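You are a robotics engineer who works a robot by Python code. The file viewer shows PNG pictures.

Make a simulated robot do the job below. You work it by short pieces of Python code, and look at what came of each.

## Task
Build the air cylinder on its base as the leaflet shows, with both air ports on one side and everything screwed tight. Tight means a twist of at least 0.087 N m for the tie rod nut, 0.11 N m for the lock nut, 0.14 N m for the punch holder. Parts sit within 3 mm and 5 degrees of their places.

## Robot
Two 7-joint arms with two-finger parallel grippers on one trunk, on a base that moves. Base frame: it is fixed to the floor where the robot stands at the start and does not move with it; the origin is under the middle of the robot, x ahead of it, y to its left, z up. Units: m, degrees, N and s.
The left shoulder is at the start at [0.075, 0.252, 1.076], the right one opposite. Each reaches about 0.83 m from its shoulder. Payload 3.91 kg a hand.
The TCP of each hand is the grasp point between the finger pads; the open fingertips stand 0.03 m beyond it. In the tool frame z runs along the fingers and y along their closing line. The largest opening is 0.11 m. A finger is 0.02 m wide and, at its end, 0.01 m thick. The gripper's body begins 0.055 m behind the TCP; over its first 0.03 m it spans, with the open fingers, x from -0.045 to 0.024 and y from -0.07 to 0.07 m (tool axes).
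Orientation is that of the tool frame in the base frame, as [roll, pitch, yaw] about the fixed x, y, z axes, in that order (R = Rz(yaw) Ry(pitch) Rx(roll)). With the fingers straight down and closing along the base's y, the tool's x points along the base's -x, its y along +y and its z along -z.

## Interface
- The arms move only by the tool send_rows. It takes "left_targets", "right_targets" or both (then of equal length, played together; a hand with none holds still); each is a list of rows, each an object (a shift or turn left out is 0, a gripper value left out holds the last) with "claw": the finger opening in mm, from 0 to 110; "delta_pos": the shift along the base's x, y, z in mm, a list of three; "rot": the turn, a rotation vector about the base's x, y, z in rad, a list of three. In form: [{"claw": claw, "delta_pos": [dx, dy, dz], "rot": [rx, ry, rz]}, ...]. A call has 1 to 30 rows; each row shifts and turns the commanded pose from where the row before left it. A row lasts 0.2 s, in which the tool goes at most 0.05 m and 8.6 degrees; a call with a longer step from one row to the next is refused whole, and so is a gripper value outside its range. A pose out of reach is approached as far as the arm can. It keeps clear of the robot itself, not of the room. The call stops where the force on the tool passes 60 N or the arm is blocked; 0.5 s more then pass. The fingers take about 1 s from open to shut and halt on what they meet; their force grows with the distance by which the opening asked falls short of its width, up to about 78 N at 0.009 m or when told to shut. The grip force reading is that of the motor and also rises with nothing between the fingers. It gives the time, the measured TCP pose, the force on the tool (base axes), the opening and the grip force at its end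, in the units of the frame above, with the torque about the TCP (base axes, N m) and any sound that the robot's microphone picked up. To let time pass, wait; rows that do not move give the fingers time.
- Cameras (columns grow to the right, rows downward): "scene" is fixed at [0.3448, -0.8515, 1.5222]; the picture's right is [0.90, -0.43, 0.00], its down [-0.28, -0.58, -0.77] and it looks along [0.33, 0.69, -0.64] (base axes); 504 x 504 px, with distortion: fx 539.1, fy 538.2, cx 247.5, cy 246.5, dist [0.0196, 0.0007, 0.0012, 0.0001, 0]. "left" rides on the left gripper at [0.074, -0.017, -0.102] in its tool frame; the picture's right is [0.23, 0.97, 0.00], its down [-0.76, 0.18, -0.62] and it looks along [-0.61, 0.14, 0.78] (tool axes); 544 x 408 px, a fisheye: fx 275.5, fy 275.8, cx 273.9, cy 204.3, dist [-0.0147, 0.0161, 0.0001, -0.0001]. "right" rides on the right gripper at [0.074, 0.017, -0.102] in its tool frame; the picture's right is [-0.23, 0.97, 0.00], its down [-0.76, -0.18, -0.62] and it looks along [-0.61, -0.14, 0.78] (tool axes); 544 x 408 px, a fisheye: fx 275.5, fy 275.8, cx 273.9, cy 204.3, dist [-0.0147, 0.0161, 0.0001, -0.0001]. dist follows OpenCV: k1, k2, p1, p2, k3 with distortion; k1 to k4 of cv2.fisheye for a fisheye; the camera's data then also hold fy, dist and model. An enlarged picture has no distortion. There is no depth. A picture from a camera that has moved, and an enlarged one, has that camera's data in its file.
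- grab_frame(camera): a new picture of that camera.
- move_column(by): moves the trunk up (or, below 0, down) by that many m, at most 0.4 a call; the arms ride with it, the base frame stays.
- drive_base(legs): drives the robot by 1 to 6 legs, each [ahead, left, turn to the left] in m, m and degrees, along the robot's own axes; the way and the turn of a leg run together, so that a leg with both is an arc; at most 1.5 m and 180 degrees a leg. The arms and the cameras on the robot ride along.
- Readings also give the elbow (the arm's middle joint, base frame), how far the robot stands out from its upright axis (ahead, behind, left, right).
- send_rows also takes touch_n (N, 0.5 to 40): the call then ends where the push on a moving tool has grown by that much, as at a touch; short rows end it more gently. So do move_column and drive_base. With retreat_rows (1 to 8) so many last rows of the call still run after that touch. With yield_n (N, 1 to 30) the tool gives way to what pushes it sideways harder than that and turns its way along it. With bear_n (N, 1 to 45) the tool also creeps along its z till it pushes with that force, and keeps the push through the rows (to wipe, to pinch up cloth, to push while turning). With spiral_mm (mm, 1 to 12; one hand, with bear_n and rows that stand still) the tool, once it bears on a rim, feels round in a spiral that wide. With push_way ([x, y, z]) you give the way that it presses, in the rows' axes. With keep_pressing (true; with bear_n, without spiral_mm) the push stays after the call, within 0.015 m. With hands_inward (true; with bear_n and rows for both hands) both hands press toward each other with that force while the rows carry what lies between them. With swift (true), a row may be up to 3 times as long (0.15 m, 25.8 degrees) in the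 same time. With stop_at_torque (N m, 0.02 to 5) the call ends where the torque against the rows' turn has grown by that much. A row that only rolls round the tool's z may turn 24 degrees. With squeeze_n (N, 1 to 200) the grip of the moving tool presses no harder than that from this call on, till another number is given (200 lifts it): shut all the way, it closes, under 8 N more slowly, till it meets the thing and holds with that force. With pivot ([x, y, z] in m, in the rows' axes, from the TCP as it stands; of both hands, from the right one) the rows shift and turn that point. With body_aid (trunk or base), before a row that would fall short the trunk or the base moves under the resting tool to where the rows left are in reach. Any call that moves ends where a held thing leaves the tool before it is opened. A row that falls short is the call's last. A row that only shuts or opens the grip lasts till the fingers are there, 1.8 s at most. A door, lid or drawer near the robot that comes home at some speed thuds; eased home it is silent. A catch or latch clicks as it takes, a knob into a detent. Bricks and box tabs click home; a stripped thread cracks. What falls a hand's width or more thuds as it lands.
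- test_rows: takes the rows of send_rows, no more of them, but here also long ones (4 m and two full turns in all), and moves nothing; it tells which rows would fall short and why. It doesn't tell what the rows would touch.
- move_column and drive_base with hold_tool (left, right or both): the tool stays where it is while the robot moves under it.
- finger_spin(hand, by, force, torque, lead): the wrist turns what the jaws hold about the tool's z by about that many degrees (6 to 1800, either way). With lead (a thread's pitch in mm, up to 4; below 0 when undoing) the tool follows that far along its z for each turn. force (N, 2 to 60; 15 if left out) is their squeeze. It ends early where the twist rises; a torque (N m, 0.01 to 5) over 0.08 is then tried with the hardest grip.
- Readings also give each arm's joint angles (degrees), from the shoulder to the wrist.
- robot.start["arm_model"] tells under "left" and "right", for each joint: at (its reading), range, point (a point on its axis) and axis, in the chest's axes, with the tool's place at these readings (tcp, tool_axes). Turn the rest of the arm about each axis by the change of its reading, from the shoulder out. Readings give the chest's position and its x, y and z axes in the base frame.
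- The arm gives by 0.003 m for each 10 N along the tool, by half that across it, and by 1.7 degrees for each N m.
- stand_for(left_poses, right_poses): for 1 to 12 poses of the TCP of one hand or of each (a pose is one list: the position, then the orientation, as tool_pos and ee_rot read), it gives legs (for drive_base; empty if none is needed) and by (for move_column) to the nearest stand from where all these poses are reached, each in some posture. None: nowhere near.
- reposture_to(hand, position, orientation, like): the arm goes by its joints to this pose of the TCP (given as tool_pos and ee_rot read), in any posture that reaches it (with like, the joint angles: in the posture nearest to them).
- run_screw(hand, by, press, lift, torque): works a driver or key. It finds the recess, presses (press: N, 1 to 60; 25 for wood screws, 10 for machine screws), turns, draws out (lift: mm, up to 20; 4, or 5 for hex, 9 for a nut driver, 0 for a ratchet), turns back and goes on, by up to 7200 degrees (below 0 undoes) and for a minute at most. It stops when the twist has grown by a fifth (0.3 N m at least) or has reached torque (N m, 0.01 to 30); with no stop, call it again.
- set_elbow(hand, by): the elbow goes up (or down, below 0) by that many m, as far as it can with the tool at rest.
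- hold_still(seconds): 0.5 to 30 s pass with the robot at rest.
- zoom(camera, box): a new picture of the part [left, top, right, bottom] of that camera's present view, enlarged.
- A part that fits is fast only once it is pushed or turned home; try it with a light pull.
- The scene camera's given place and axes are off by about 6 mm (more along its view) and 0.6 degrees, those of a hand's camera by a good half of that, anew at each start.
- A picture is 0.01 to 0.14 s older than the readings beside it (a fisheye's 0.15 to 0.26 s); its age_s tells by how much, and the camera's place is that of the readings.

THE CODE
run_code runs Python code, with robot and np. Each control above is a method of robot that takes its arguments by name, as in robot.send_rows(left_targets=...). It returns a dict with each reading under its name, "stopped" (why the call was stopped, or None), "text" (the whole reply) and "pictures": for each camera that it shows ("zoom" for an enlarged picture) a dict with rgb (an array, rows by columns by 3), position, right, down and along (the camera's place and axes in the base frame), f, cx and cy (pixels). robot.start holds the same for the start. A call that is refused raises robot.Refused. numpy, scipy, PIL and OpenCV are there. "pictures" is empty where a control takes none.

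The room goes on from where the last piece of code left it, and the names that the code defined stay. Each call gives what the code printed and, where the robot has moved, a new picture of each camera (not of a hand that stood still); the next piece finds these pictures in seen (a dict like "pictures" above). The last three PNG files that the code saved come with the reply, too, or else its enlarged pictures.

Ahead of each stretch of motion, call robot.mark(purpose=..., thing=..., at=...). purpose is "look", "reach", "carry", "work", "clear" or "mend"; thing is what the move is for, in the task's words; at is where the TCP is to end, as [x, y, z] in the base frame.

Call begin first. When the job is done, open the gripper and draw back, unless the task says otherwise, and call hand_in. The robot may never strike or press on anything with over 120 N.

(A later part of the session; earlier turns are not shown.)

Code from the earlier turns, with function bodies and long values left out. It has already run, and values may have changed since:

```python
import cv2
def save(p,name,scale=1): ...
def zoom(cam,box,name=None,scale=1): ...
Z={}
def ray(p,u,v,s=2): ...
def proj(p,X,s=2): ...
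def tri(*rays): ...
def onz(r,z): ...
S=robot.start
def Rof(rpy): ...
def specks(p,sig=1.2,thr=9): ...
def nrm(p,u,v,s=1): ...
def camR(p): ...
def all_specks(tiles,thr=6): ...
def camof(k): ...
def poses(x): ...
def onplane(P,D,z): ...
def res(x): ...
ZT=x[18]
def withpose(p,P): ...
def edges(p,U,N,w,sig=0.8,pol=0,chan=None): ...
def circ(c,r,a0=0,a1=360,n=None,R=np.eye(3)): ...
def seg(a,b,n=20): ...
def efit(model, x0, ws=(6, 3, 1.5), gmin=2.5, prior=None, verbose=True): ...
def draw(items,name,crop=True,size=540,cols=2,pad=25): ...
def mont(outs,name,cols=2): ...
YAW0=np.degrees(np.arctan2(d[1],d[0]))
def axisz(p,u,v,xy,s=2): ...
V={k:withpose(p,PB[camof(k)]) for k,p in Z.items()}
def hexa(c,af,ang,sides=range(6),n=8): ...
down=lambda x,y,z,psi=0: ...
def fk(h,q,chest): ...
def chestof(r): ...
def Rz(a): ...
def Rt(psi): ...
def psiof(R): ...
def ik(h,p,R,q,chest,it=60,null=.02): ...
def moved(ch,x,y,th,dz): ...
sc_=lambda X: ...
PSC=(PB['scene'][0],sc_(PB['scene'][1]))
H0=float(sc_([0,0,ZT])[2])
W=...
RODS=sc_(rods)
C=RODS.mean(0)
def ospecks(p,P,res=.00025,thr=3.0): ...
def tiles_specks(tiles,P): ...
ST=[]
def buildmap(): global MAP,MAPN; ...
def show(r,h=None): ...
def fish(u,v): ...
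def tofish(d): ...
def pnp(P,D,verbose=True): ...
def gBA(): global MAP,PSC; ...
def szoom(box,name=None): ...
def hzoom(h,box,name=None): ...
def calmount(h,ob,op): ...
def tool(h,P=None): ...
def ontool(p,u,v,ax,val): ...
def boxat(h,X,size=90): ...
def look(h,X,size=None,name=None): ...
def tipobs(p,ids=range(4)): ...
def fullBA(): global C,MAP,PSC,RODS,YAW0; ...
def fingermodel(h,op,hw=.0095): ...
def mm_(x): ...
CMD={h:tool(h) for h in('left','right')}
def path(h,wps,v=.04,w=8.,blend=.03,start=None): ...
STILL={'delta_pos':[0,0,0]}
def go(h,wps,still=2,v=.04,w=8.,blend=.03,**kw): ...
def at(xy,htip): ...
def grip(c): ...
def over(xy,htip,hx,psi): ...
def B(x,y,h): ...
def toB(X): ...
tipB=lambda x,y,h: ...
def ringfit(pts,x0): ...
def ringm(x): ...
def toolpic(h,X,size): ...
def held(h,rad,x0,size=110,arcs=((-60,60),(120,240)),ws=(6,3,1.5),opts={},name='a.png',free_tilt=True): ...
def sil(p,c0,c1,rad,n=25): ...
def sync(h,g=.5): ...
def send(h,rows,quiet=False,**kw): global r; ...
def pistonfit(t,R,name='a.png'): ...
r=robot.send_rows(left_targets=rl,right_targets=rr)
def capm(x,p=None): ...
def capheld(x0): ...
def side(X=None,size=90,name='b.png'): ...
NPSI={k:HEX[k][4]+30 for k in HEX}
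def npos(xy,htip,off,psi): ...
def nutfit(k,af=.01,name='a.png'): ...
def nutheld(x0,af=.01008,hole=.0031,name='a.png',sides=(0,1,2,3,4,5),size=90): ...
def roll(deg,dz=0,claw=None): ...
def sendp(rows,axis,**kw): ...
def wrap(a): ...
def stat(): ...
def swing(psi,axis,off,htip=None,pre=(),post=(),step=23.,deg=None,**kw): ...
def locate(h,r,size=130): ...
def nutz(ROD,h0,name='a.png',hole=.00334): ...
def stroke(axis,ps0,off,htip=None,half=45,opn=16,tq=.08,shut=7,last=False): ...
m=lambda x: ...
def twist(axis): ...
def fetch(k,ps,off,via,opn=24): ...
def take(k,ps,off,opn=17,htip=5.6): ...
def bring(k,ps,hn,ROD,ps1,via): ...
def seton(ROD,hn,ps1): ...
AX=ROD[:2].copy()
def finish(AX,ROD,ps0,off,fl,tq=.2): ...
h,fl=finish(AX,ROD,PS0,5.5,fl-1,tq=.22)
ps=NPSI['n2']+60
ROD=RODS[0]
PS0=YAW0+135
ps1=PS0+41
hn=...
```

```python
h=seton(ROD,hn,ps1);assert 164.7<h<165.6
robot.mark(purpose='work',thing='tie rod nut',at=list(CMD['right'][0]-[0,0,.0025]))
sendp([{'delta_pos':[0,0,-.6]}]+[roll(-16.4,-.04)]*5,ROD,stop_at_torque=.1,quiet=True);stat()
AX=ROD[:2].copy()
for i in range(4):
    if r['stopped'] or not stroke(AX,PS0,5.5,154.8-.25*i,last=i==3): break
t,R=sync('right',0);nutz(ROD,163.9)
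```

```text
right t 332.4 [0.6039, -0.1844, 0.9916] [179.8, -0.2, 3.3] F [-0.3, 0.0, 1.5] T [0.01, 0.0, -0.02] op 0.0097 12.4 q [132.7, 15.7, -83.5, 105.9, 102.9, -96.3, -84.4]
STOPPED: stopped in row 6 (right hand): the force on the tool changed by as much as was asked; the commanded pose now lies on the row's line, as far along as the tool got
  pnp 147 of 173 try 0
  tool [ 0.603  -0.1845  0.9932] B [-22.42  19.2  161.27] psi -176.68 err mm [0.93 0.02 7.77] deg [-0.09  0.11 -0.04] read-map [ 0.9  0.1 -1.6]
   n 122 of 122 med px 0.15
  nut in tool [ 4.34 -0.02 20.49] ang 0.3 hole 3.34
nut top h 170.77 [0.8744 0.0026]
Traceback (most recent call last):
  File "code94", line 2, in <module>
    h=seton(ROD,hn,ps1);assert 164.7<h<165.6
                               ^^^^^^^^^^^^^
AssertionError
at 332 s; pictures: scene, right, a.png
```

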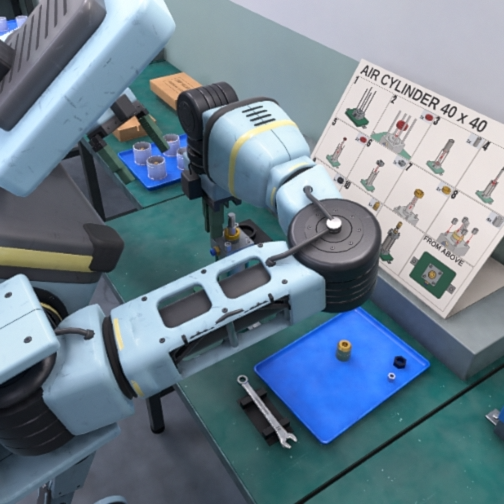

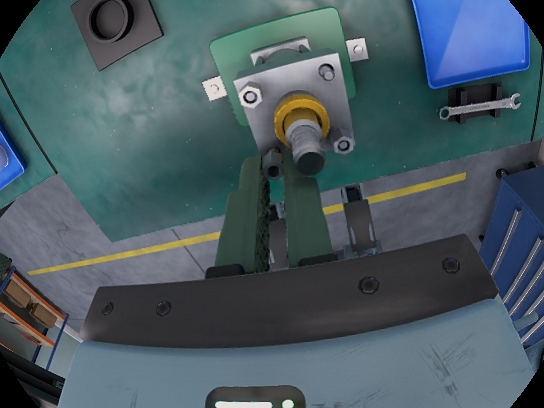

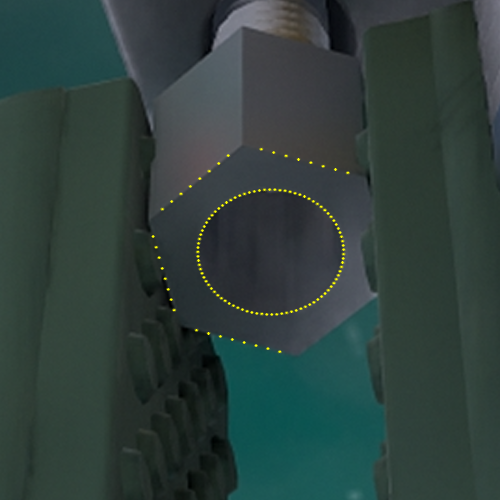

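```python
def seton2(ROD,hn,ps1):
    h0=(CMD['right'][0][2]-.03-H0)*1000
    rows,end=path('right',[(over(ROD,h0+.2,hn,ps1),ps1,None)],v=.002);rows2,end=path('right',[(over(ROD,153.5,hn,ps1),None,None)],v=.002,start=end)
    send('right',rows+[STILL]+rows2+[STILL],touch_n=3.5);CMD['right']=end
    t,R=sync('right',0 );h2=nutheld(hn,sides=(0,3,4,5));X=t+R@h2[:3];print('nut top h %.2f'%((X[2]-H0)*1000),(X-ROD)[:2]*1000);return (X[2]-H0)*1000
h=seton2(ROD,hn,ps1);assert 164.7<h<165.6
robot.mark(purpose='work',thing='tie rod nut',at=list(CMD['right'][0]-[0,0,.0025]))
sendp([{'delta_pos':[0,0,-.6 if r['stopped'] else .8]}]+[roll(-16.4,-.04)]*5,ROD,stop_at_torque=.1,quiet=True);stat()
AX=ROD[:2].copy()
for i in range(4):
    if r['stopped'] or not stroke(AX,PS0,5.5,154.8-.25*i,last=i==3): break
t,R=sync('right',0);nutz(ROD,163.9)
```

```text
right t 334.4 [0.6025, -0.184, 0.9842] [-179.9, -0.2, 3.3] F [0.6, 0.2, 0.1] T [0.04, -0.01, 0.05] op 0.0097 12.2 q [132.0, 16.0, -83.7, 106.9, 102.0, -95.5, -83.9]
STOPPED: stopped in row 7 (right hand): the force on the tool changed by as much as was asked; the commanded pose now lies on the row's line, as far along as the tool got
  pnp 160 of 187 try 0
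  tool [ 0.6017 -0.1847  0.9875] B [-23.71  19.17 155.53] psi -176.67 err mm [-0.35 -0.18  2.03] deg [ 0.34 -0.18 -0.02] read-map [ 0.8  0.7 -3.3]
   n 118 of 122 med px 0.15
  nut in tool [ 4.44 -0.04 20.49] ang 0.4 hole 3.33
nut top h 165.06 [-0.2072 -0.0192]
   t 335.9 psi 101.2 F [0.4, 2.4, 0.4] Tz 0.06 op 0.0097 12.5
   t 338.5 psi -172.6 F [-0.6, 0.4, -0.6] Tz 0.04 op 0.0109 12.7
   t 340.1 psi 97.3 F [-0.6, -0.5, -0.8] Tz -0.03 op 0.0093 31.8
   t 342.7 psi -172.3 F [0.0, -0.7, -0.5] Tz 0.01 op 0.0104 33.0
   t 344.1 psi 97.1 F [0.6, -0.6, -0.2] Tz -0.02 op 0.0104 33.2
   t 346.8 psi -172.7 F [-0.3, -0.3, 0.0] Tz 0.01 op 0.0092 33.7
   t 348.2 psi 97.2 F [0.4, 1.1, 0.6] Tz 0.01 op 0.0092 33.7
   t 350.8 psi -172.5 F [-0.2, 0.4, 0.5] Tz 0.03 op 0.0102 33.3
   t 352.5 psi 97.7 F [0.2, 0.5, 0.6] Tz 0.01 op 0.0102 33.1
  pnp 113 of 130 try 0
  tool [ 0.6057 -0.1794  0.9862] B [-19.1   23.92 154.2 ] psi 97.50 err mm [-0.03 -0.58  0.15] deg [0.02 0.23 0.14] read-map [ 1.3 -0.1 -3.2]
  nut top h 164.90  off [-0.1  -0.38] flats at 36.4
at 353 s; pictures: scene, right, a.png
```

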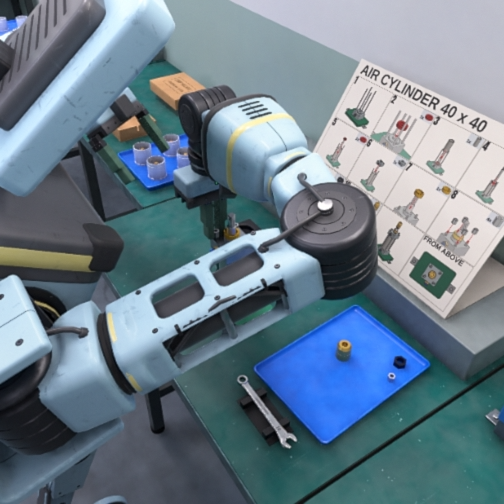

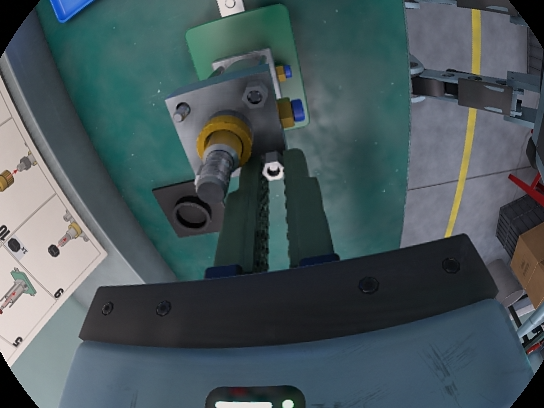

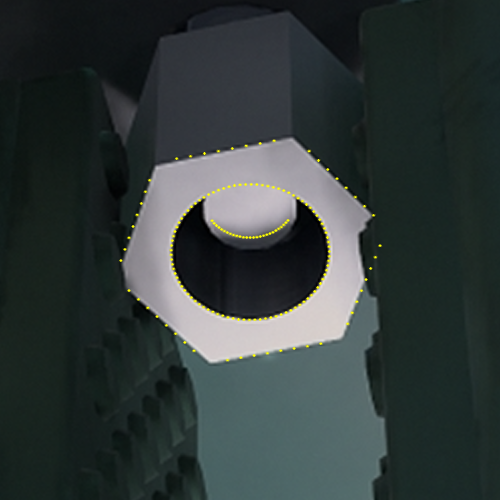

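```python
def nutz(ROD,h0,name='a.png',hole=.00334):
    X=np.array([ROD[0],ROD[1],H0+h0/1000]);p=look('right',X,90);R=tool('right')[1]
    m0=lambda x:[(p,circ(X+[x[0],x[1],0],hole),{})]
    x=efit(m0,[0,0],ws=(8,5,3,1.5),gmin=1.2,verbose=False)
    o=p['position'];c=X+[x[0],x[1],0];az=np.degrees(np.arctan2(*(c-o)[1::-1]))
    def m(y):
        cc=o+(c-o)*(ROD[2]+y[0]-o[2])/(c-o)[2]
        return [(p,circ([cc[0],cc[1],ROD[2]],.002,az-55,az+55),{})]
    y=efit(m,[X[2]-ROD[2]],ws=(6,3,1.5),gmin=1.0,verbose=False);h=(ROD[2]+y[0]-H0)*1000
    cc=o+(c-o)*(ROD[2]+y[0]-o[2])/(c-o)[2]
    best=None
    for a in(0,10,20,30,40,50):
        mh=lambda z:[(p,hexa(cc,.01008,z[0]),{})];z=efit(mh,[a],ws=(4,2,1),gmin=1.5,verbose=False,prior=lambda z:(z-a)*1e-3);sc=efit.E[0][2].sum()
        if best is None or sc>best[0]: best=(sc,z[0])
    print('  nut top h %.2f  off'%h,((cc-ROD)[:2]*1000).round(2),'flats at %.1f'%(best[1]%60));draw(m0(x)+m(y)+mh([best[1]]),name,size=500,pad=60);return h,best[1]%60
h,fl=nutz(ROD,163.9);assert h<164.2
for i in range(10):
    if r['stopped'] or not stroke(AX,PS0,5.5,max(153.2,153.8-.25*i),last=i==9): break
t,R=sync('right',0);h,fl=nutz(ROD,161.45)
```

```text
nut top h 163.92  off [-0.05  0.22] flats at 37.5
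   t 355.1 psi -172.5 F [0.2, -0.6, -1.4] Tz 0.02 op 0.009 34.4
   t 357.0 psi 97.5 F [0.1, 0.4, 0.3] Tz 0.02 op 0.0089 34.5
   t 360.1 psi -172.5 F [0.9, 1.8, 3.3] Tz 0.03 op 0.0104 32.5
   t 361.5 psi 97.2 F [1.4, 0.6, 3.3] Tz 0.02 op 0.0104 32.5
   t 364.1 psi -172.7 F [0.4, -0.1, 0.2] Tz 0.02 op 0.009 34.4
   t 365.5 psi 97.2 F [2.0, -0.2, -0.2] Tz 0.0 op 0.0089 33.9
   t 368.3 psi -172.6 F [-0.6, 0.9, -0.3] Tz -0.01 op 0.0105 32.8
   t 369.7 psi 97.2 F [0.5, 0.7, 0.2] Tz 0.01 op 0.0105 32.6
   t 372.3 psi -172.2 F [0.2, 0.7, 0.6] Tz 0.01 op 0.0092 35.8
   t 373.7 psi 97.2 F [1.7, 1.0, 0.1] Tz 0.0 op 0.0092 35.4
   t 376.3 psi -172.3 F [-0.5, 0.5, -0.1] Tz 0.01 op 0.0104 33.7
   t 377.7 psi 97.2 F [0.4, 1.9, -0.1] Tz -0.04 op 0.0104 33.1
   t 380.3 psi -172.4 F [-0.5, 0.2, 0.2] Tz 0.0 op 0.0092 33.0
   t 381.8 psi 97.3 F [1.1, 2.9, 0.5] Tz 0.0 op 0.0091 32.3
   t 384.1 psi -172.7 F [-0.8, -0.1, 0.3] Tz 0.01 op 0.0103 33.5
   t 385.7 psi 97.1 F [1.0, 4.7, -1.1] Tz 0.0 op 0.0103 33.0
   t 388.2 psi -172.4 F [-0.2, 0.2, 0.3] Tz 0.0 op 0.0094 35.5
   t 389.6 psi 97.4 F [0.0, 2.2, 0.7] Tz 0.01 op 0.0094 34.2
   t 392.2 psi -172.8 F [-1.8, 0.4, 0.8] Tz 0.0 op 0.0105 32.4
   t 393.7 psi 97.3 F [0.0, 5.9, -0.2] Tz 0.02 op 0.0105 32.7
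  pnp 101 of 122 try 0
  tool [ 0.6055 -0.1782  0.9859] B [-19.18  25.15 153.89] psi 98.23 err mm [-0.26  0.63  0.69] deg [0.13 0.27 0.87] read-map [ 0.8 -0.3 -3.2]
  nut top h 161.43  off [-0.08  0.21] flats at 37.9
at 394 s; pictures: scene, a.png
```

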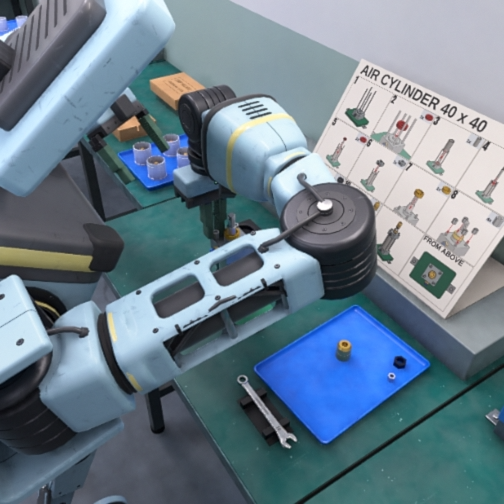

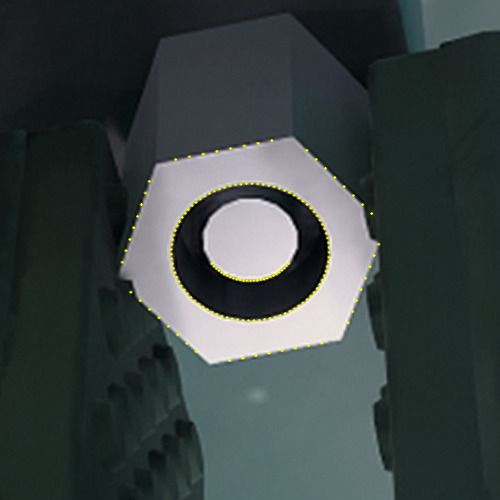

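```python
AX=AX+[.0005,.0003]
swing(PS0+45,AX,5.5,153.2,pre=[grip(16)],post=[grip(6)],quiet=True);stat()
swing(PS0-45,AX,5.5,step=10,stop_at_torque=.15,post=[STILL]*2,quiet=True);stat()
t,R=sync('right',0);h,fl=nutz(ROD,161.2)
```

```text
t 396.7 psi -172.4 F [-1.1, 0.7, 0.6] Tz -0.02 op 0.0092 34.2
   t 399.0 psi 97.5 F [-1.3, 2.8, 0.6] Tz 0.02 op 0.0091 33.6
  pnp 115 of 138 try 0
  tool [ 0.6056 -0.1791  0.9854] B [-19.13  24.2  153.43] psi 97.87 err mm [-0.59 -0.61  0.23] deg [0.12 0.26 0.51] read-map [ 1.6 -0.2 -3. ]
  nut top h 161.18  off [-0.07  0.23] flats at 7.7
at 399 s; pictures: scene, a.png
```

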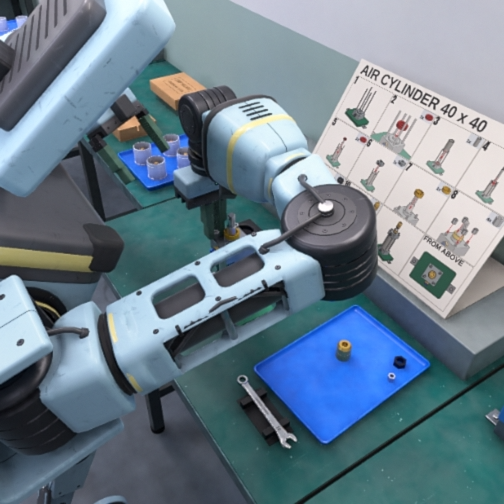

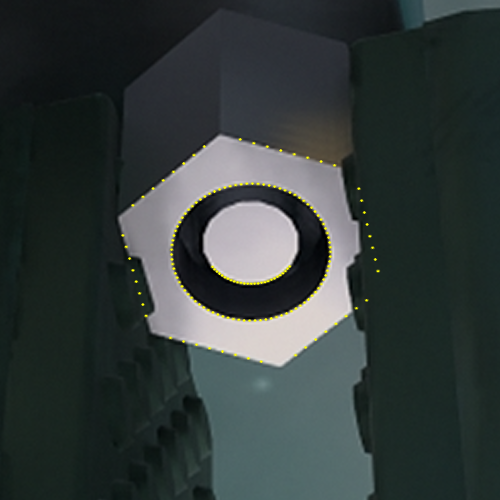

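```python
swing(PS0+15,AX,5.5,153.0,pre=[grip(16)],post=[grip(3)],quiet=True,squeeze_n=55);stat()
sendp([roll(-6)]*5+[roll(-1.5)]*21,AX,stop_at_torque=.22,quiet=True);stat()
t,R=sync('right',0);h,fl=nutz(ROD,161.05)
```

```text
t 401.4 psi 157.4 F [-0.6, -0.7, 1.2] Tz 0.02 op 0.0089 51.8
   t 408.0 psi 96.3 F [-0.5, -3.0, -1.0] Tz 0.18 op 0.0089 51.5
  pnp 102 of 124 try 0
  tool [ 0.6057 -0.1794  0.9861] B [-19.11  23.9  154.14] psi 97.04 err mm [-0.67 -0.92  1.14] deg [-0.09  0.18  1.18] read-map [ 1.9 -0.3 -4.1]
  nut top h 161.06  off [-0.08  0.22] flats at 9.3
at 408 s; pictures: scene, a.png
```

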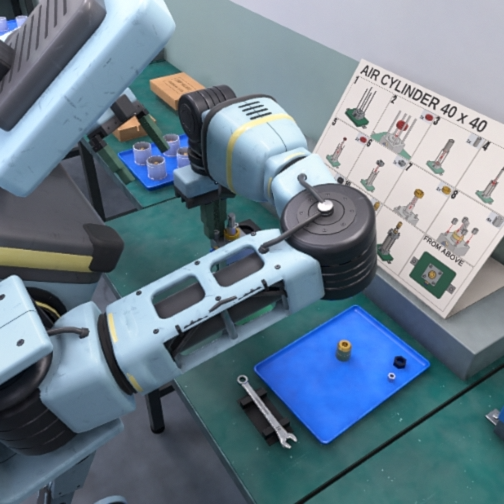

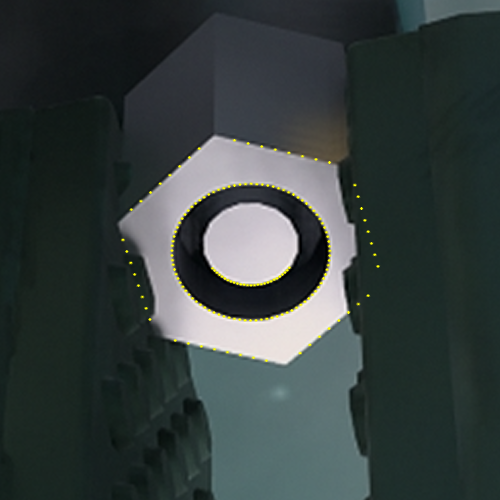

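```python
sendp([roll(-1.3)]*3,AX,quiet=True);stat()
for u,v in((300,900),(360,940),(520,970),(440,820)): print(sc_(onz(ray(V['rt'],u,v),ZT+.008)))
print(W['n4'],W['lock'])
for ps in NPSI['n4']+np.array([0,60,120]):
    print(ps,(Rt(ps).T@(W['lock']-npos(W['n4'],0,-4.7,ps))*1000).round(1))
```

```text
t 408.8 psi 92.5 F [-0.5, -2.3, 0.0] Tz 0.21 op 0.0089 51.6
[ 0.8006 -0.5284  0.81  ]
[ 0.8181 -0.5194  0.81  ]
[ 0.8377 -0.4857  0.81  ]
[ 0.7805 -0.488   0.81  ]
[ 0.7838 -0.4693  0.8169] [ 0.8161 -0.4498  0.8155]
29.136568092875795 [-42.4   1.4  16.5]
89.13656809287579 [-24.7 -31.9  16.5]
149.1365680928758 [ 12.9 -33.3  16.5]
at 409 s; pictures: scene, right
```

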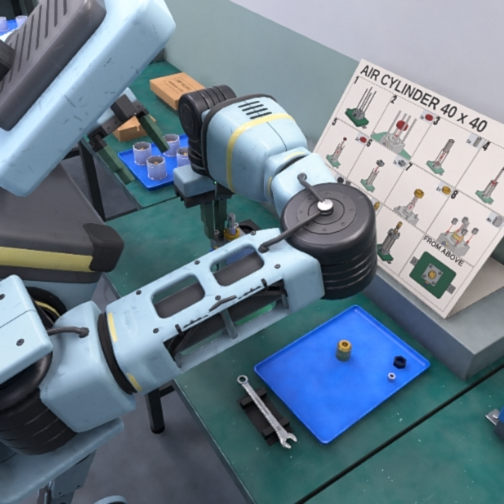

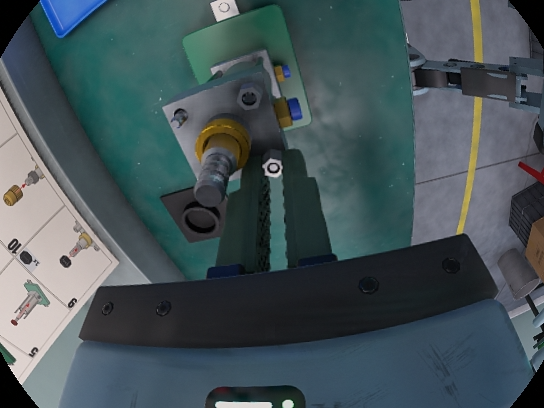

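```python
def ortho(p,c,h,half=.05,n=600):
    g=np.linspace(half,-half,n);gy,gx=np.meshgrid(c[1]+g,c[0]+g)
    U=proj(p,np.stack([gx.ravel(),gy.ravel(),np.full(gx.size,H0+h/1000)],1),1).reshape(n,n,2).astype(np.float32)
    im=cv2.remap(p['rgb'],U[...,0],U[...,1],cv2.INTER_CUBIC)
    return im,lambda X:(int((c[1]+half-X[1])/(2*half)*n),int((c[0]+half-X[0])/(2*half)*n))
outs=[]
for p,hh in((withpose(Z['rt'],ST[1]['P']),4),(withpose(Z['rt'],ST[1]['P']),14)):
    im,f=ortho(p,W['n4']+[.015,0,0],hh)
    for k,ps,off,op in(('n4',NPSI['n4']+60,-4.7,.016),('lock',NPSI['lock'],0,.028)):
        t0=npos(W[k],0,off,ps)
        for sy in(-1,1):
            cv2.polylines(im,[np.array([f(t0+Rt(ps)@[a,sy*b,0]) for a,b in((.01,op/2),(-.01,op/2),(-.01,op/2+.011),(.01,op/2+.011))])],True,(255,255,0),1)
    outs.append(im)
mont(outs,'a.png')
X,e=tri(ray(withpose(Z['s3'],PSC),116,545),ray(withpose(Z['rt'],ST[1]['P']),812,100));print((X[2]-H0)*1000)
```

```text
8.480591976681385
at 409 s; pictures: a.png
```

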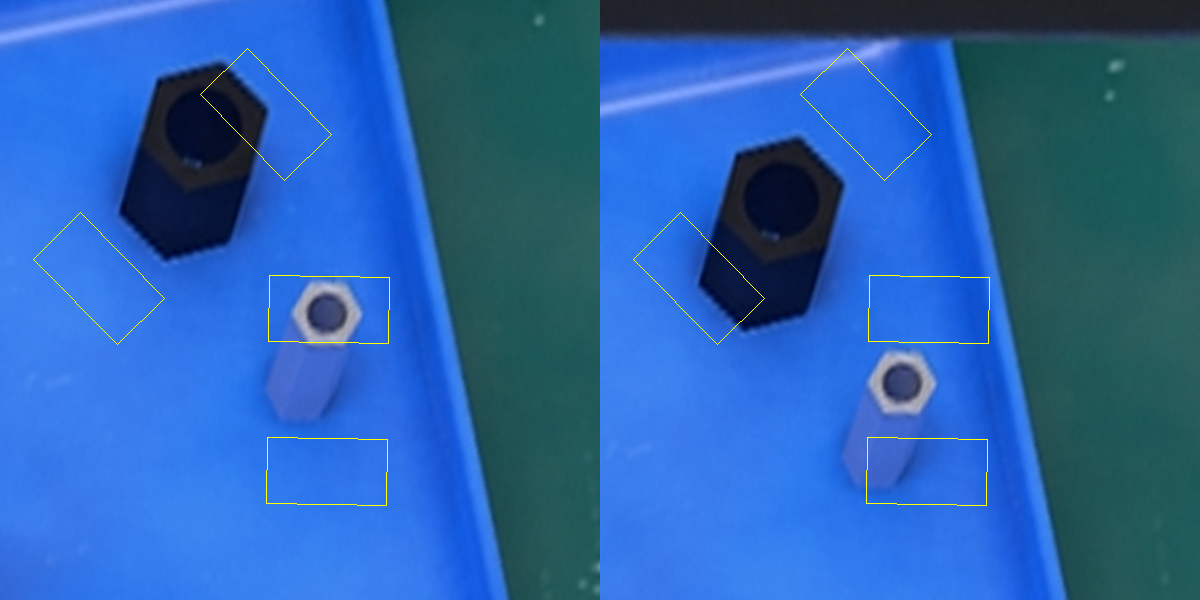

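```python
ps=NPSI['n4']+60
p0=CMD['right'][0]
t,R=fetch('n4',ps,-4,[(at(p0+[-.002,.004,0],232),ps,None),(tipB(45,-75,228),ps,24)],opn=20)
x=nutfit('n4');pl=side()
p=look('right',W['n4'],170);im,f=ortho(p,W['n4']+[.01,0,0],5,half=.04,n=700)
t0=npos(W['n4'],0,-4,ps)
for sy in(-1,1): cv2.polylines(im,[np.array([f(t0+Rt(ps)@[a,sy*b,0]) for a,b in((.01,.008),(-.01,.008),(-.01,.018),(.01,.018))])],True,(255,255,0),1)
save(im,'c.png')
```

```text
right t 412.8 [0.7833, -0.4736, 0.8491] [179.5, -0.2, -90.6] F [-0.9, 0.6, 0.4] T [0.01, 0.01, 0.02] op 0.0198 0.0 q [121.3, 50.9, -95.5, 90.9, 90.1, -84.8, -42.1]
  pnp 39 of 40 try 0
  tool [ 0.7835 -0.4736  0.8533] B [ 119.56 -290.65   21.31] psi 89.40 err mm [-0.28 -0.3   0.31] deg [-0.03  0.48  0.27] read-map [-0.2  0.  -4.2]
   n 48 of 48 med px 0.05
n4 [-0.0743  0.1636] [ 0.0101 -0.9413]
at 413 s; pictures: scene, right, a.png, b.png, c.png
```

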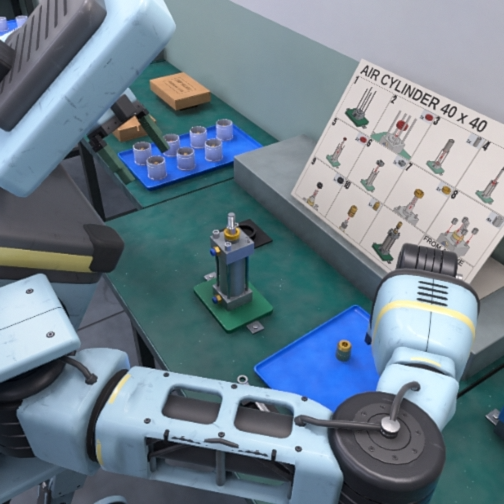

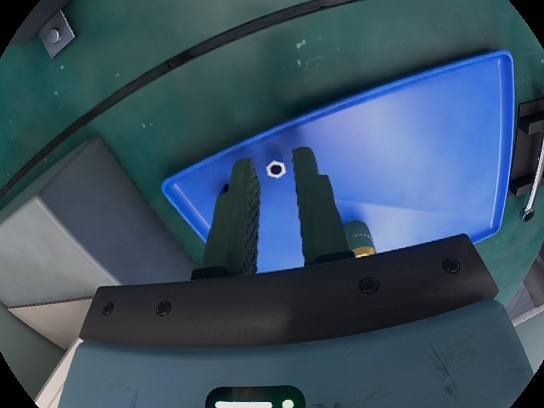

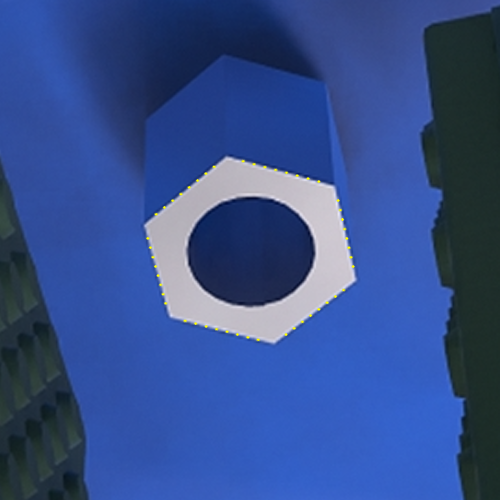

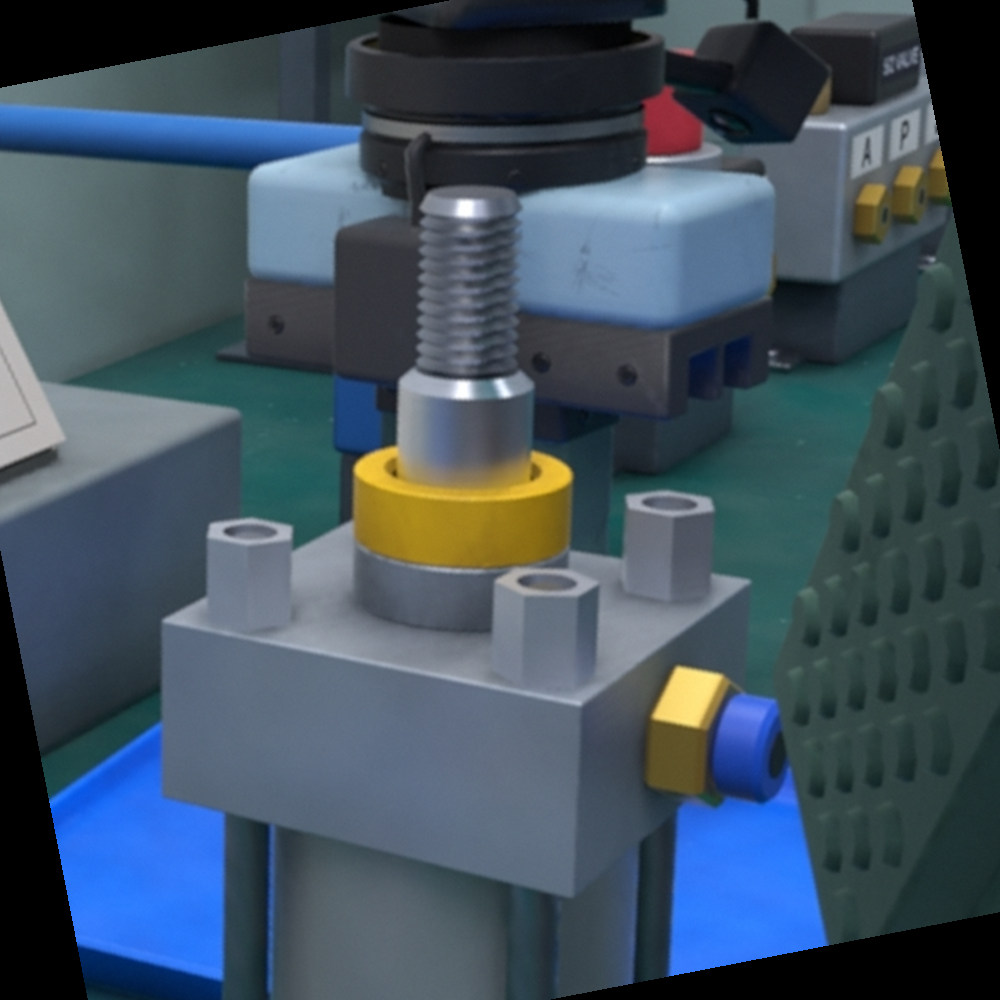

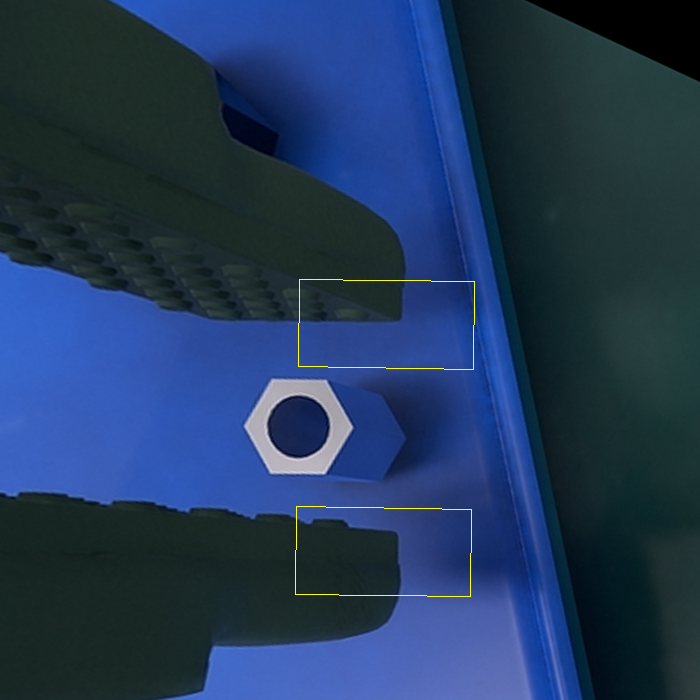

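```python
hn=take('n4',ps,-2.2,opn=15.5,htip=6)
ROD=RODS[2];PS0=YAW0+135;ps1=PS0+30
hn,e=bring('n4',ps,hn,ROD,ps1,[(tipB(55,-90,195),150,None),(over(ROD,195,hn,ps1)+[.003,-.002,0],ps1-3,None),(over(ROD,182,hn,ps1),ps1,None)])
```

```text
right t 415.0 [0.7846, -0.4715, 0.835] [-180.0, -0.3, -91.0] F [-0.7, 0.3, 0.0] T [0.0, 0.03, -0.01] op 0.0091 26.2 q [119.8, 50.6, -95.7, 91.0, 88.6, -83.2, -41.0]
  pnp 26 of 27 try 0
  tool [ 0.7832 -0.4716  0.8383] B [ 119.53 -288.64    6.37] psi 88.92 err mm [-0.52 -0.28  0.37] deg [-0.24 -0.07 -0.22] read-map [ 1.4  0.1 -3.3]
[-2.5761 -0.4774 21.3885]
   n 114 of 122 med px 0.09
  nut in tool [-2.59 -0.04 21.39] ang -0.4 hole 3.33
right t 416.2 [0.7847, -0.4705, 0.8787] [179.9, -0.3, -91.0] F [-0.6, -0.1, 0.0] T [-0.01, 0.0, 0.04] op 0.0091 26.5 q [123.2, 51.0, -93.2, 91.7, 90.8, -88.4, -40.9]
   n 113 of 122 med px 0.09
  nut in tool [-2.59 -0.05 21.39] ang -0.5 hole 3.33
right t 419.7 [0.6525, -0.217, 0.9959] [-179.9, -0.1, -7.5] F [-0.9, -0.5, 0.9] T [0.0, -0.01, 0.02] op 0.0091 26.2 q [132.7, 21.0, -83.7, 101.6, 102.3, -98.0, -83.1]
  pnp 185 of 212 try 0
  tool [ 0.6511 -0.2172  1.0007] B [ 21.1  -19.38 168.73] psi 172.56 err mm [-0.43  0.28  0.73] deg [ 0.02 -0.03  0.21] read-map [ 1.4  0.2 -4.8]
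   n 116 of 122 med px 0.21
  nut in tool [-2.6  -0.05 21.39] ang 0.6 hole 3.34
nut bottom-rod [-0.4186  0.2826  5.961 ]
at 420 s; pictures: scene, right, a.png
```

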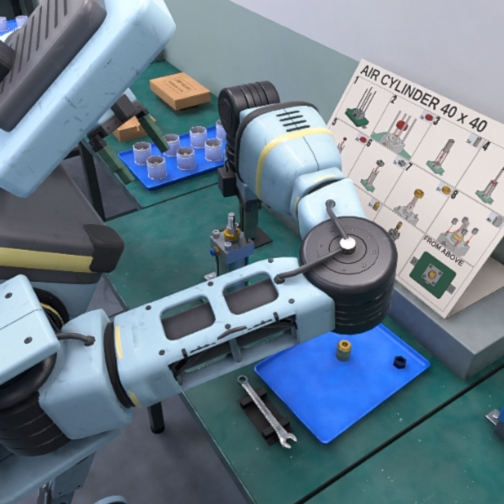

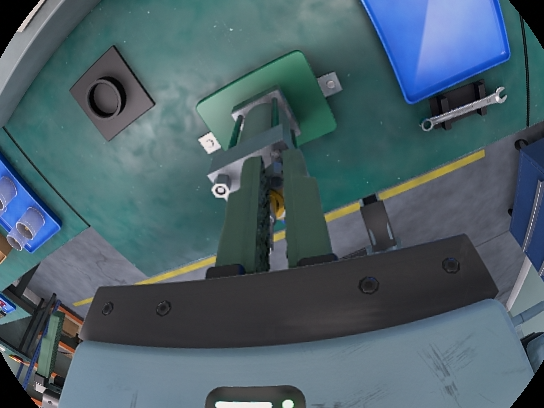

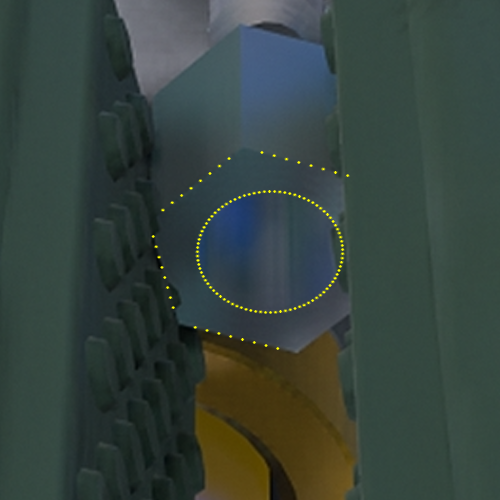

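```python
h=seton(ROD,hn,ps1)
if h>166: h=seton2(ROD,hn,ps1)
assert 164.7<h<165.6
robot.mark(purpose='work',thing='tie rod nut',at=list(CMD['right'][0]-[0,0,.0035]))
sendp([{'delta_pos':[0,0,-.6 if r['stopped'] else .8]}]+[roll(-20,-.05)]*3,ROD,stop_at_torque=.1,quiet=True);stat()
AX=ROD[:2].copy()
for i in range(4):
    if r['stopped'] or not stroke(AX,PS0,-5.5,154.8-.25*i,last=i==3): break
t,R=sync('right',0);nutz(ROD,163.9)
```

```text
right t 422.1 [0.6518, -0.2177, 0.9846] [-179.9, -0.1, -7.6] F [-0.4, 0.1, 1.3] T [0.02, 0.04, 0.01] op 0.0091 25.7 q [131.5, 21.2, -84.2, 102.3, 101.0, -97.1, -82.9]
STOPPED: stopped in row 9 (right hand): the force on the tool changed by as much as was asked; the commanded pose now lies on the row's line, as far along as the tool got
  pnp 173 of 203 try 0
  tool [ 0.6514 -0.2175  0.9885] B [ 21.4  -19.68 156.51] psi 172.45 err mm [-0.1   0.02  3.01] deg [ 0.07 -0.02  0.09] read-map [ 0.4 -0.2 -3.9]
   n 116 of 122 med px 0.14
  nut in tool [-2.58 -0.02 21.39] ang 0.1 hole 3.32
nut top h 165.12 [-0.0812  0.0142]
   t 423.2 psi 112.1 F [0.1, -0.3, 3.2] Tz 0.02 op 0.0091 25.8
   t 425.7 psi -172.9 F [0.1, -0.9, -0.2] Tz 0.04 op 0.0093 28.8
   t 427.1 psi 97.0 F [2.4, -1.7, 1.2] Tz -0.02 op 0.0092 27.2
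   t 429.6 psi -172.5 F [-1.3, -0.4, -0.7] Tz -0.03 op 0.0103 32.5
   t 431.0 psi 96.8 F [2.3, 2.8, 0.4] Tz 0.01 op 0.0103 32.8
   t 433.6 psi -172.6 F [-0.9, -0.4, 0.1] Tz 0.01 op 0.009 35.8
   t 435.1 psi 97.0 F [1.6, -0.9, 1.2] Tz 0.03 op 0.0091 34.2
   t 437.6 psi -172.9 F [1.1, 0.5, 0.2] Tz 0.0 op 0.0107 32.9
   t 439.1 psi 97.0 F [2.2, 2.5, 0.5] Tz -0.01 op 0.0107 33.0
  pnp 86 of 101 try 0
  tool [ 0.6497 -0.2225  0.9861] B [ 18.97 -24.47 154.14] psi 98.32 err mm [-0.03  0.02  0.09] deg [ 0.14 -0.15  0.96] read-map [ 1.4  0.6 -2.8]
  nut top h 163.99  off [-0.06  0.16] flats at 38.1
at 439 s; pictures: scene, right, a.png
```

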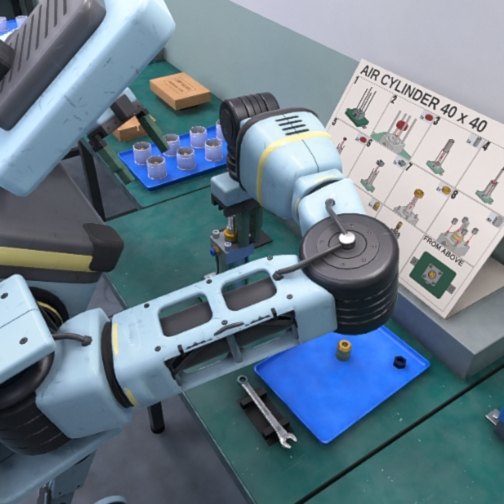

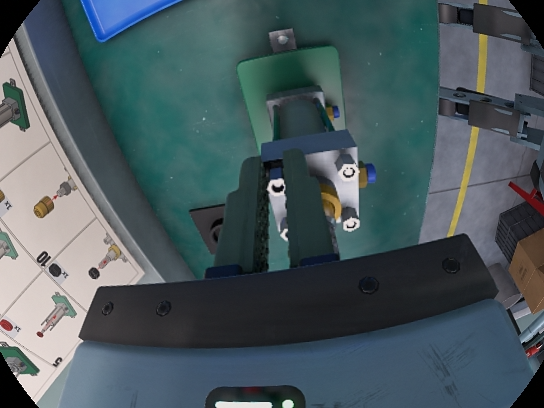

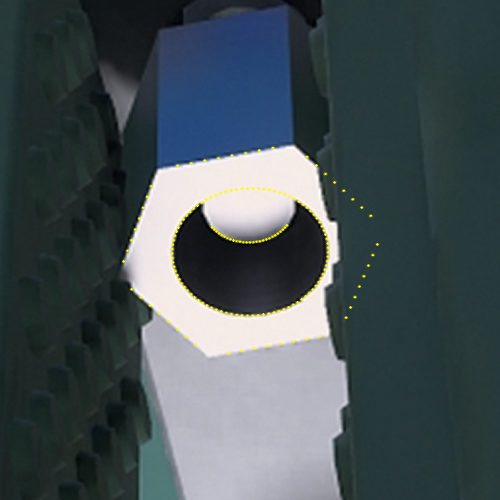

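```python
AX=AX+[.0002,.0001]
for i in range(10):
    if r['stopped'] or not stroke(AX,PS0,-5.5,max(153.2,153.8-.25*i)): break
assert not r['stopped']
swing(PS0+45,AX,-5.5,153.2,pre=[grip(16)],post=[grip(6)],quiet=True);stat()
swing(PS0-45,AX,-5.5,step=13,stop_at_torque=.15,post=[STILL]*2,quiet=True);stat()
t,R=sync('right',0);h,fl=nutz(ROD,161.2)
```

```text
t 441.7 psi -172.8 F [0.1, -0.4, 0.8] Tz -0.01 op 0.009 34.4
   t 443.1 psi 97.0 F [2.1, 0.9, 0.5] Tz -0.01 op 0.0089 34.2
   t 446.1 psi -172.7 F [0.3, 0.7, -0.3] Tz 0.0 op 0.0102 33.5
   t 447.5 psi 96.9 F [-2.0, 2.4, -3.3] Tz 0.01 op 0.0102 33.2
   t 451.0 psi -172.6 F [1.1, -0.7, 3.2] Tz -0.02 op 0.009 34.0
   t 452.4 psi 96.9 F [1.7, 0.8, 2.5] Tz -0.01 op 0.009 34.1
   t 455.0 psi -172.9 F [0.1, -0.1, -0.1] Tz 0.01 op 0.0106 33.9
   t 456.4 psi 97.0 F [0.9, 1.3, 0.6] Tz -0.02 op 0.0106 34.2
   t 459.0 psi -172.6 F [0.2, 0.2, 0.1] Tz -0.02 op 0.0091 34.4
   t 460.4 psi 96.7 F [1.8, -1.7, 0.5] Tz 0.0 op 0.009 34.5
   t 463.0 psi -173.1 F [1.3, -2.1, 0.6] Tz 0.01 op 0.0105 32.6
   t 464.5 psi 96.9 F [2.7, -0.1, 0.9] Tz 0.0 op 0.0105 32.1
   t 466.9 psi -172.6 F [-0.6, -0.7, 0.4] Tz -0.02 op 0.0091 35.5
   t 468.3 psi 97.1 F [0.2, 2.2, 0.0] Tz 0.04 op 0.0088 34.3
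   t 470.9 psi -172.7 F [2.2, -1.1, 0.4] Tz 0.03 op 0.0105 34.0
   t 472.3 psi 96.9 F [1.6, -2.4, -0.3] Tz 0.0 op 0.0105 33.2
   t 474.9 psi -172.7 F [0.5, 0.0, 0.3] Tz 0.02 op 0.0091 34.8
   t 476.3 psi 97.0 F [0.2, -0.6, -0.1] Tz -0.01 op 0.0091 34.4
   t 479.1 psi -172.9 F [0.6, -0.6, 1.3] Tz 0.02 op 0.0105 32.4
   t 480.5 psi 97.1 F [0.8, 0.8, 0.0] Tz 0.03 op 0.0105 32.3
   t 483.1 psi -172.9 F [0.5, -0.4, 0.8] Tz 0.0 op 0.0092 36.3
   t 485.0 psi 96.9 F [3.3, 1.7, 0.5] Tz -0.03 op 0.0092 35.6
  pnp 77 of 84 try 0
  tool [ 0.6495 -0.2226  0.9855] B [ 18.86 -24.55 153.5 ] psi 97.67 err mm [-0.34 -0.17  0.3 ] deg [ 0.24 -0.24  0.31] read-map [ 1.6  0.5 -3.8]
  nut top h 161.20  off [-0.03  0.15] flats at 8.2
at 485 s; pictures: scene, a.png
```

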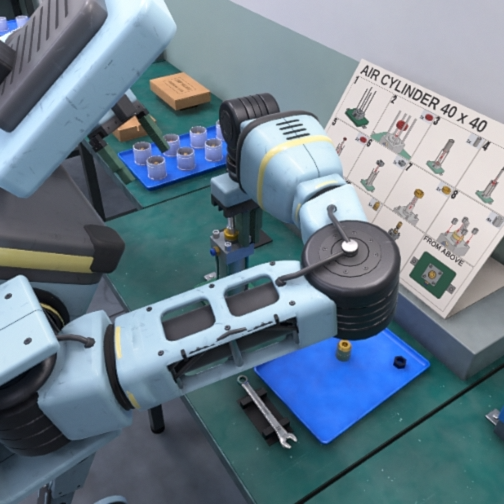

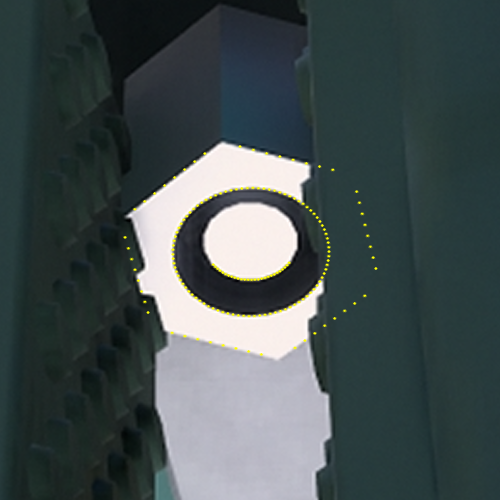

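```python
swing(PS0+15,AX,-5.7,153.0,pre=[grip(16)],post=[grip(3)],quiet=True,squeeze_n=55);stat()
sendp([roll(-6)]*5+[roll(-1.5)]*23,AX,stop_at_torque=.22,quiet=True);stat()
t,R=sync('right',0);h,fl=nutz(ROD,161.05)
```

```text
t 487.4 psi 157.2 F [-0.1, -0.2, -0.2] Tz 0.02 op 0.0088 54.0
   t 494.2 psi 92.9 F [1.3, 3.0, -0.8] Tz 0.15 op 0.0088 54.2
  pnp 75 of 81 try 0
  tool [ 0.6492 -0.223   0.9859] B [ 18.42 -24.86 153.89] psi 93.11 err mm [-0.31 -0.29  0.89] deg [ 0.22 -0.15  0.25] read-map [ 1.  -0.  -3.7]
  nut top h 161.06  off [-0.05  0.16] flats at 4.4
at 494 s; pictures: scene, right, a.png
```

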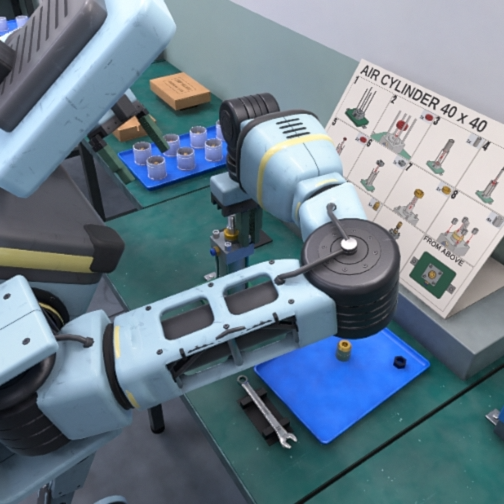

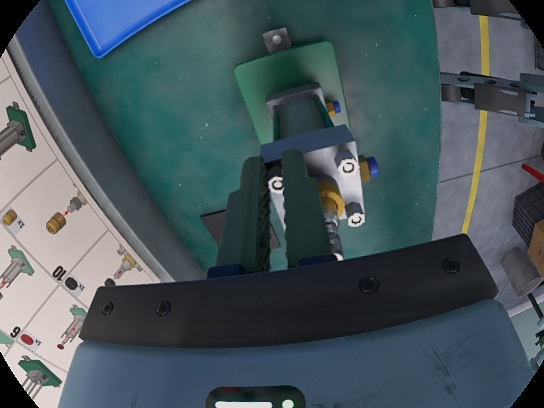

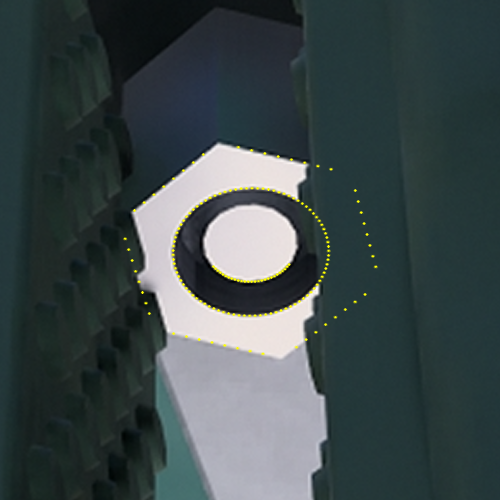

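```python
h,fl=finish(AX,ROD,PS0,-5.5,fl-.5,tq=.22)
```

```text
t 496.6 psi 153.5 F [0.3, 0.3, -0.4] Tz 0.0 op 0.0089 49.8
right t 502.3 [0.6536, -0.2206, 0.9818] [-180.0, 0.1, -42.1] F [-0.3, 0.7, 0.1] T [0.02, -0.08, 0.04] op 0.0089 50.1 q [130.5, 21.8, -83.9, 102.4, 100.4, -97.3, -48.6]
STOPPED: stopped in row 13 (right hand): the torque grew by the amount asked; the commanded pose is now the measured one
   t 502.3 psi 137.9 F [-0.3, 0.7, 0.1] Tz 0.04 op 0.0089 50.1
  pnp 140 of 152 try 0
  tool [ 0.6529 -0.221   0.9855] B [ 22.36 -23.37 153.51] psi 136.86 err mm [1.91 1.2  0.51] deg [ 0.19  0.03 27.92] read-map [ 0.7  0.4 -3.7]
  nut top h 161.05  off [-0.29  0.12] flats at 49.9
at 502 s; pictures: scene, right, a.png
```

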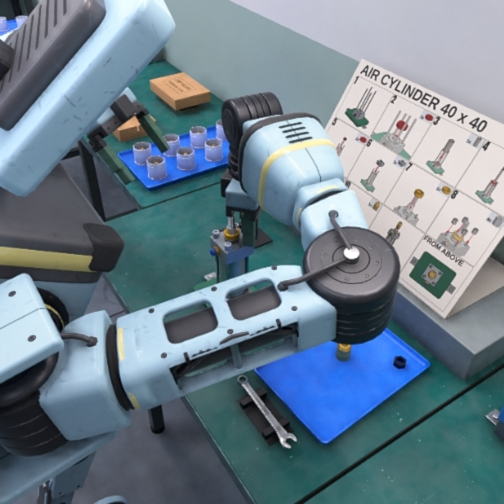

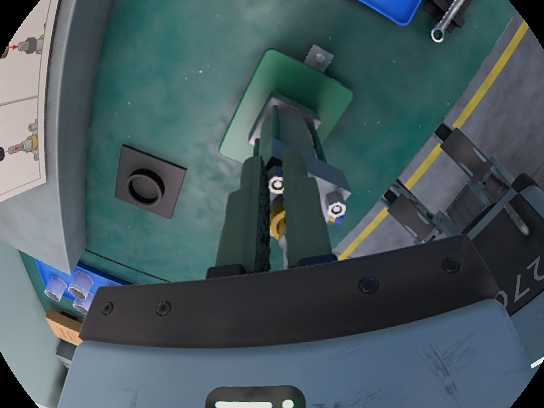

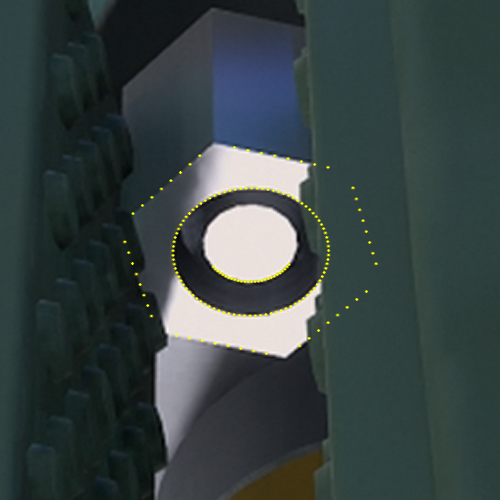

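```python
s0=withpose(dict(rgb=S['pictures']['scene']['rgb'],f=538.7,cx=247.5,cy=246.5),PSC)
b=onz(ray(s0,467,380,1),H0);z,e=axisz(s0,471,349,b,1);print('ledge corner',b,(z-H0)*1000,e)
print('leaflet foot',onz(ray(s0,445,318,1),z),onz(ray(s0,291,194,1),z))
for ps in(164.5,):
    t0=npos(W['lock'],6,0,ps);print([(t0+Rt(ps)@v_).round(3) for v_ in([.095,.035,-.1],[.095,0,-.1],[.075,.017,-.085])])
```

```text
ledge corner [ 0.8989 -0.521   0.802 ] 69.18357113620522 0.01228702814398083
leaflet foot [ 0.9003 -0.443   0.8712] [ 0.8463 -0.0223  0.8712]
[array([ 0.898, -0.509,  0.938]), array([ 0.908, -0.475,  0.938]), array([ 0.884, -0.486,  0.923])]
at 502 s; pictures: none, as the robot has not moved
```

```python
THING='lock nut';ps=NPSI['lock']
p0=CMD['right'][0]
t,R=fetch('lock',ps,0,[(at(p0+[.003,-.003,0],200),None,None),(tipB(85,-130,190),95,28)],opn=28)
x=nutfit('lock',af=.019)
q=look('scene',B(0,0,175),name='b.png');m=lambda x:[(q,circ([x[0],x[1],H0+.2021],.005),{})]
RT=efit(m,C[:2],ws=(5,3,1.5));print('rod top',toB([*RT,H0]))
```

```text
right t 506.6 [0.8179, -0.4503, 0.8493] [179.7, 0.0, -134.6] F [0.0, 0.2, 0.1] T [-0.01, 0.0, -0.01] op 0.0279 0.1 q [120.9, 44.0, -94.8, 81.5, 90.5, -84.8, -0.6]
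  pnp 22 of 31 try 0
  tool [ 0.8157 -0.4501  0.8531] B [ 154.56 -271.44   21.12] psi 45.40 err mm [-0.31 -0.29  0.12] deg [0.12 0.13 0.9 ] read-map [ 2.2 -0.2 -3.8]
   n 48 of 48 med px 0.04
lock [0.0612 0.051 ] [ 0.0191 14.4883]
   n 90 of 90 med px 0.05
rod top [-0.0228 -0.1174  0.    ]
at 507 s; pictures: scene, right, a.png, b.png
```

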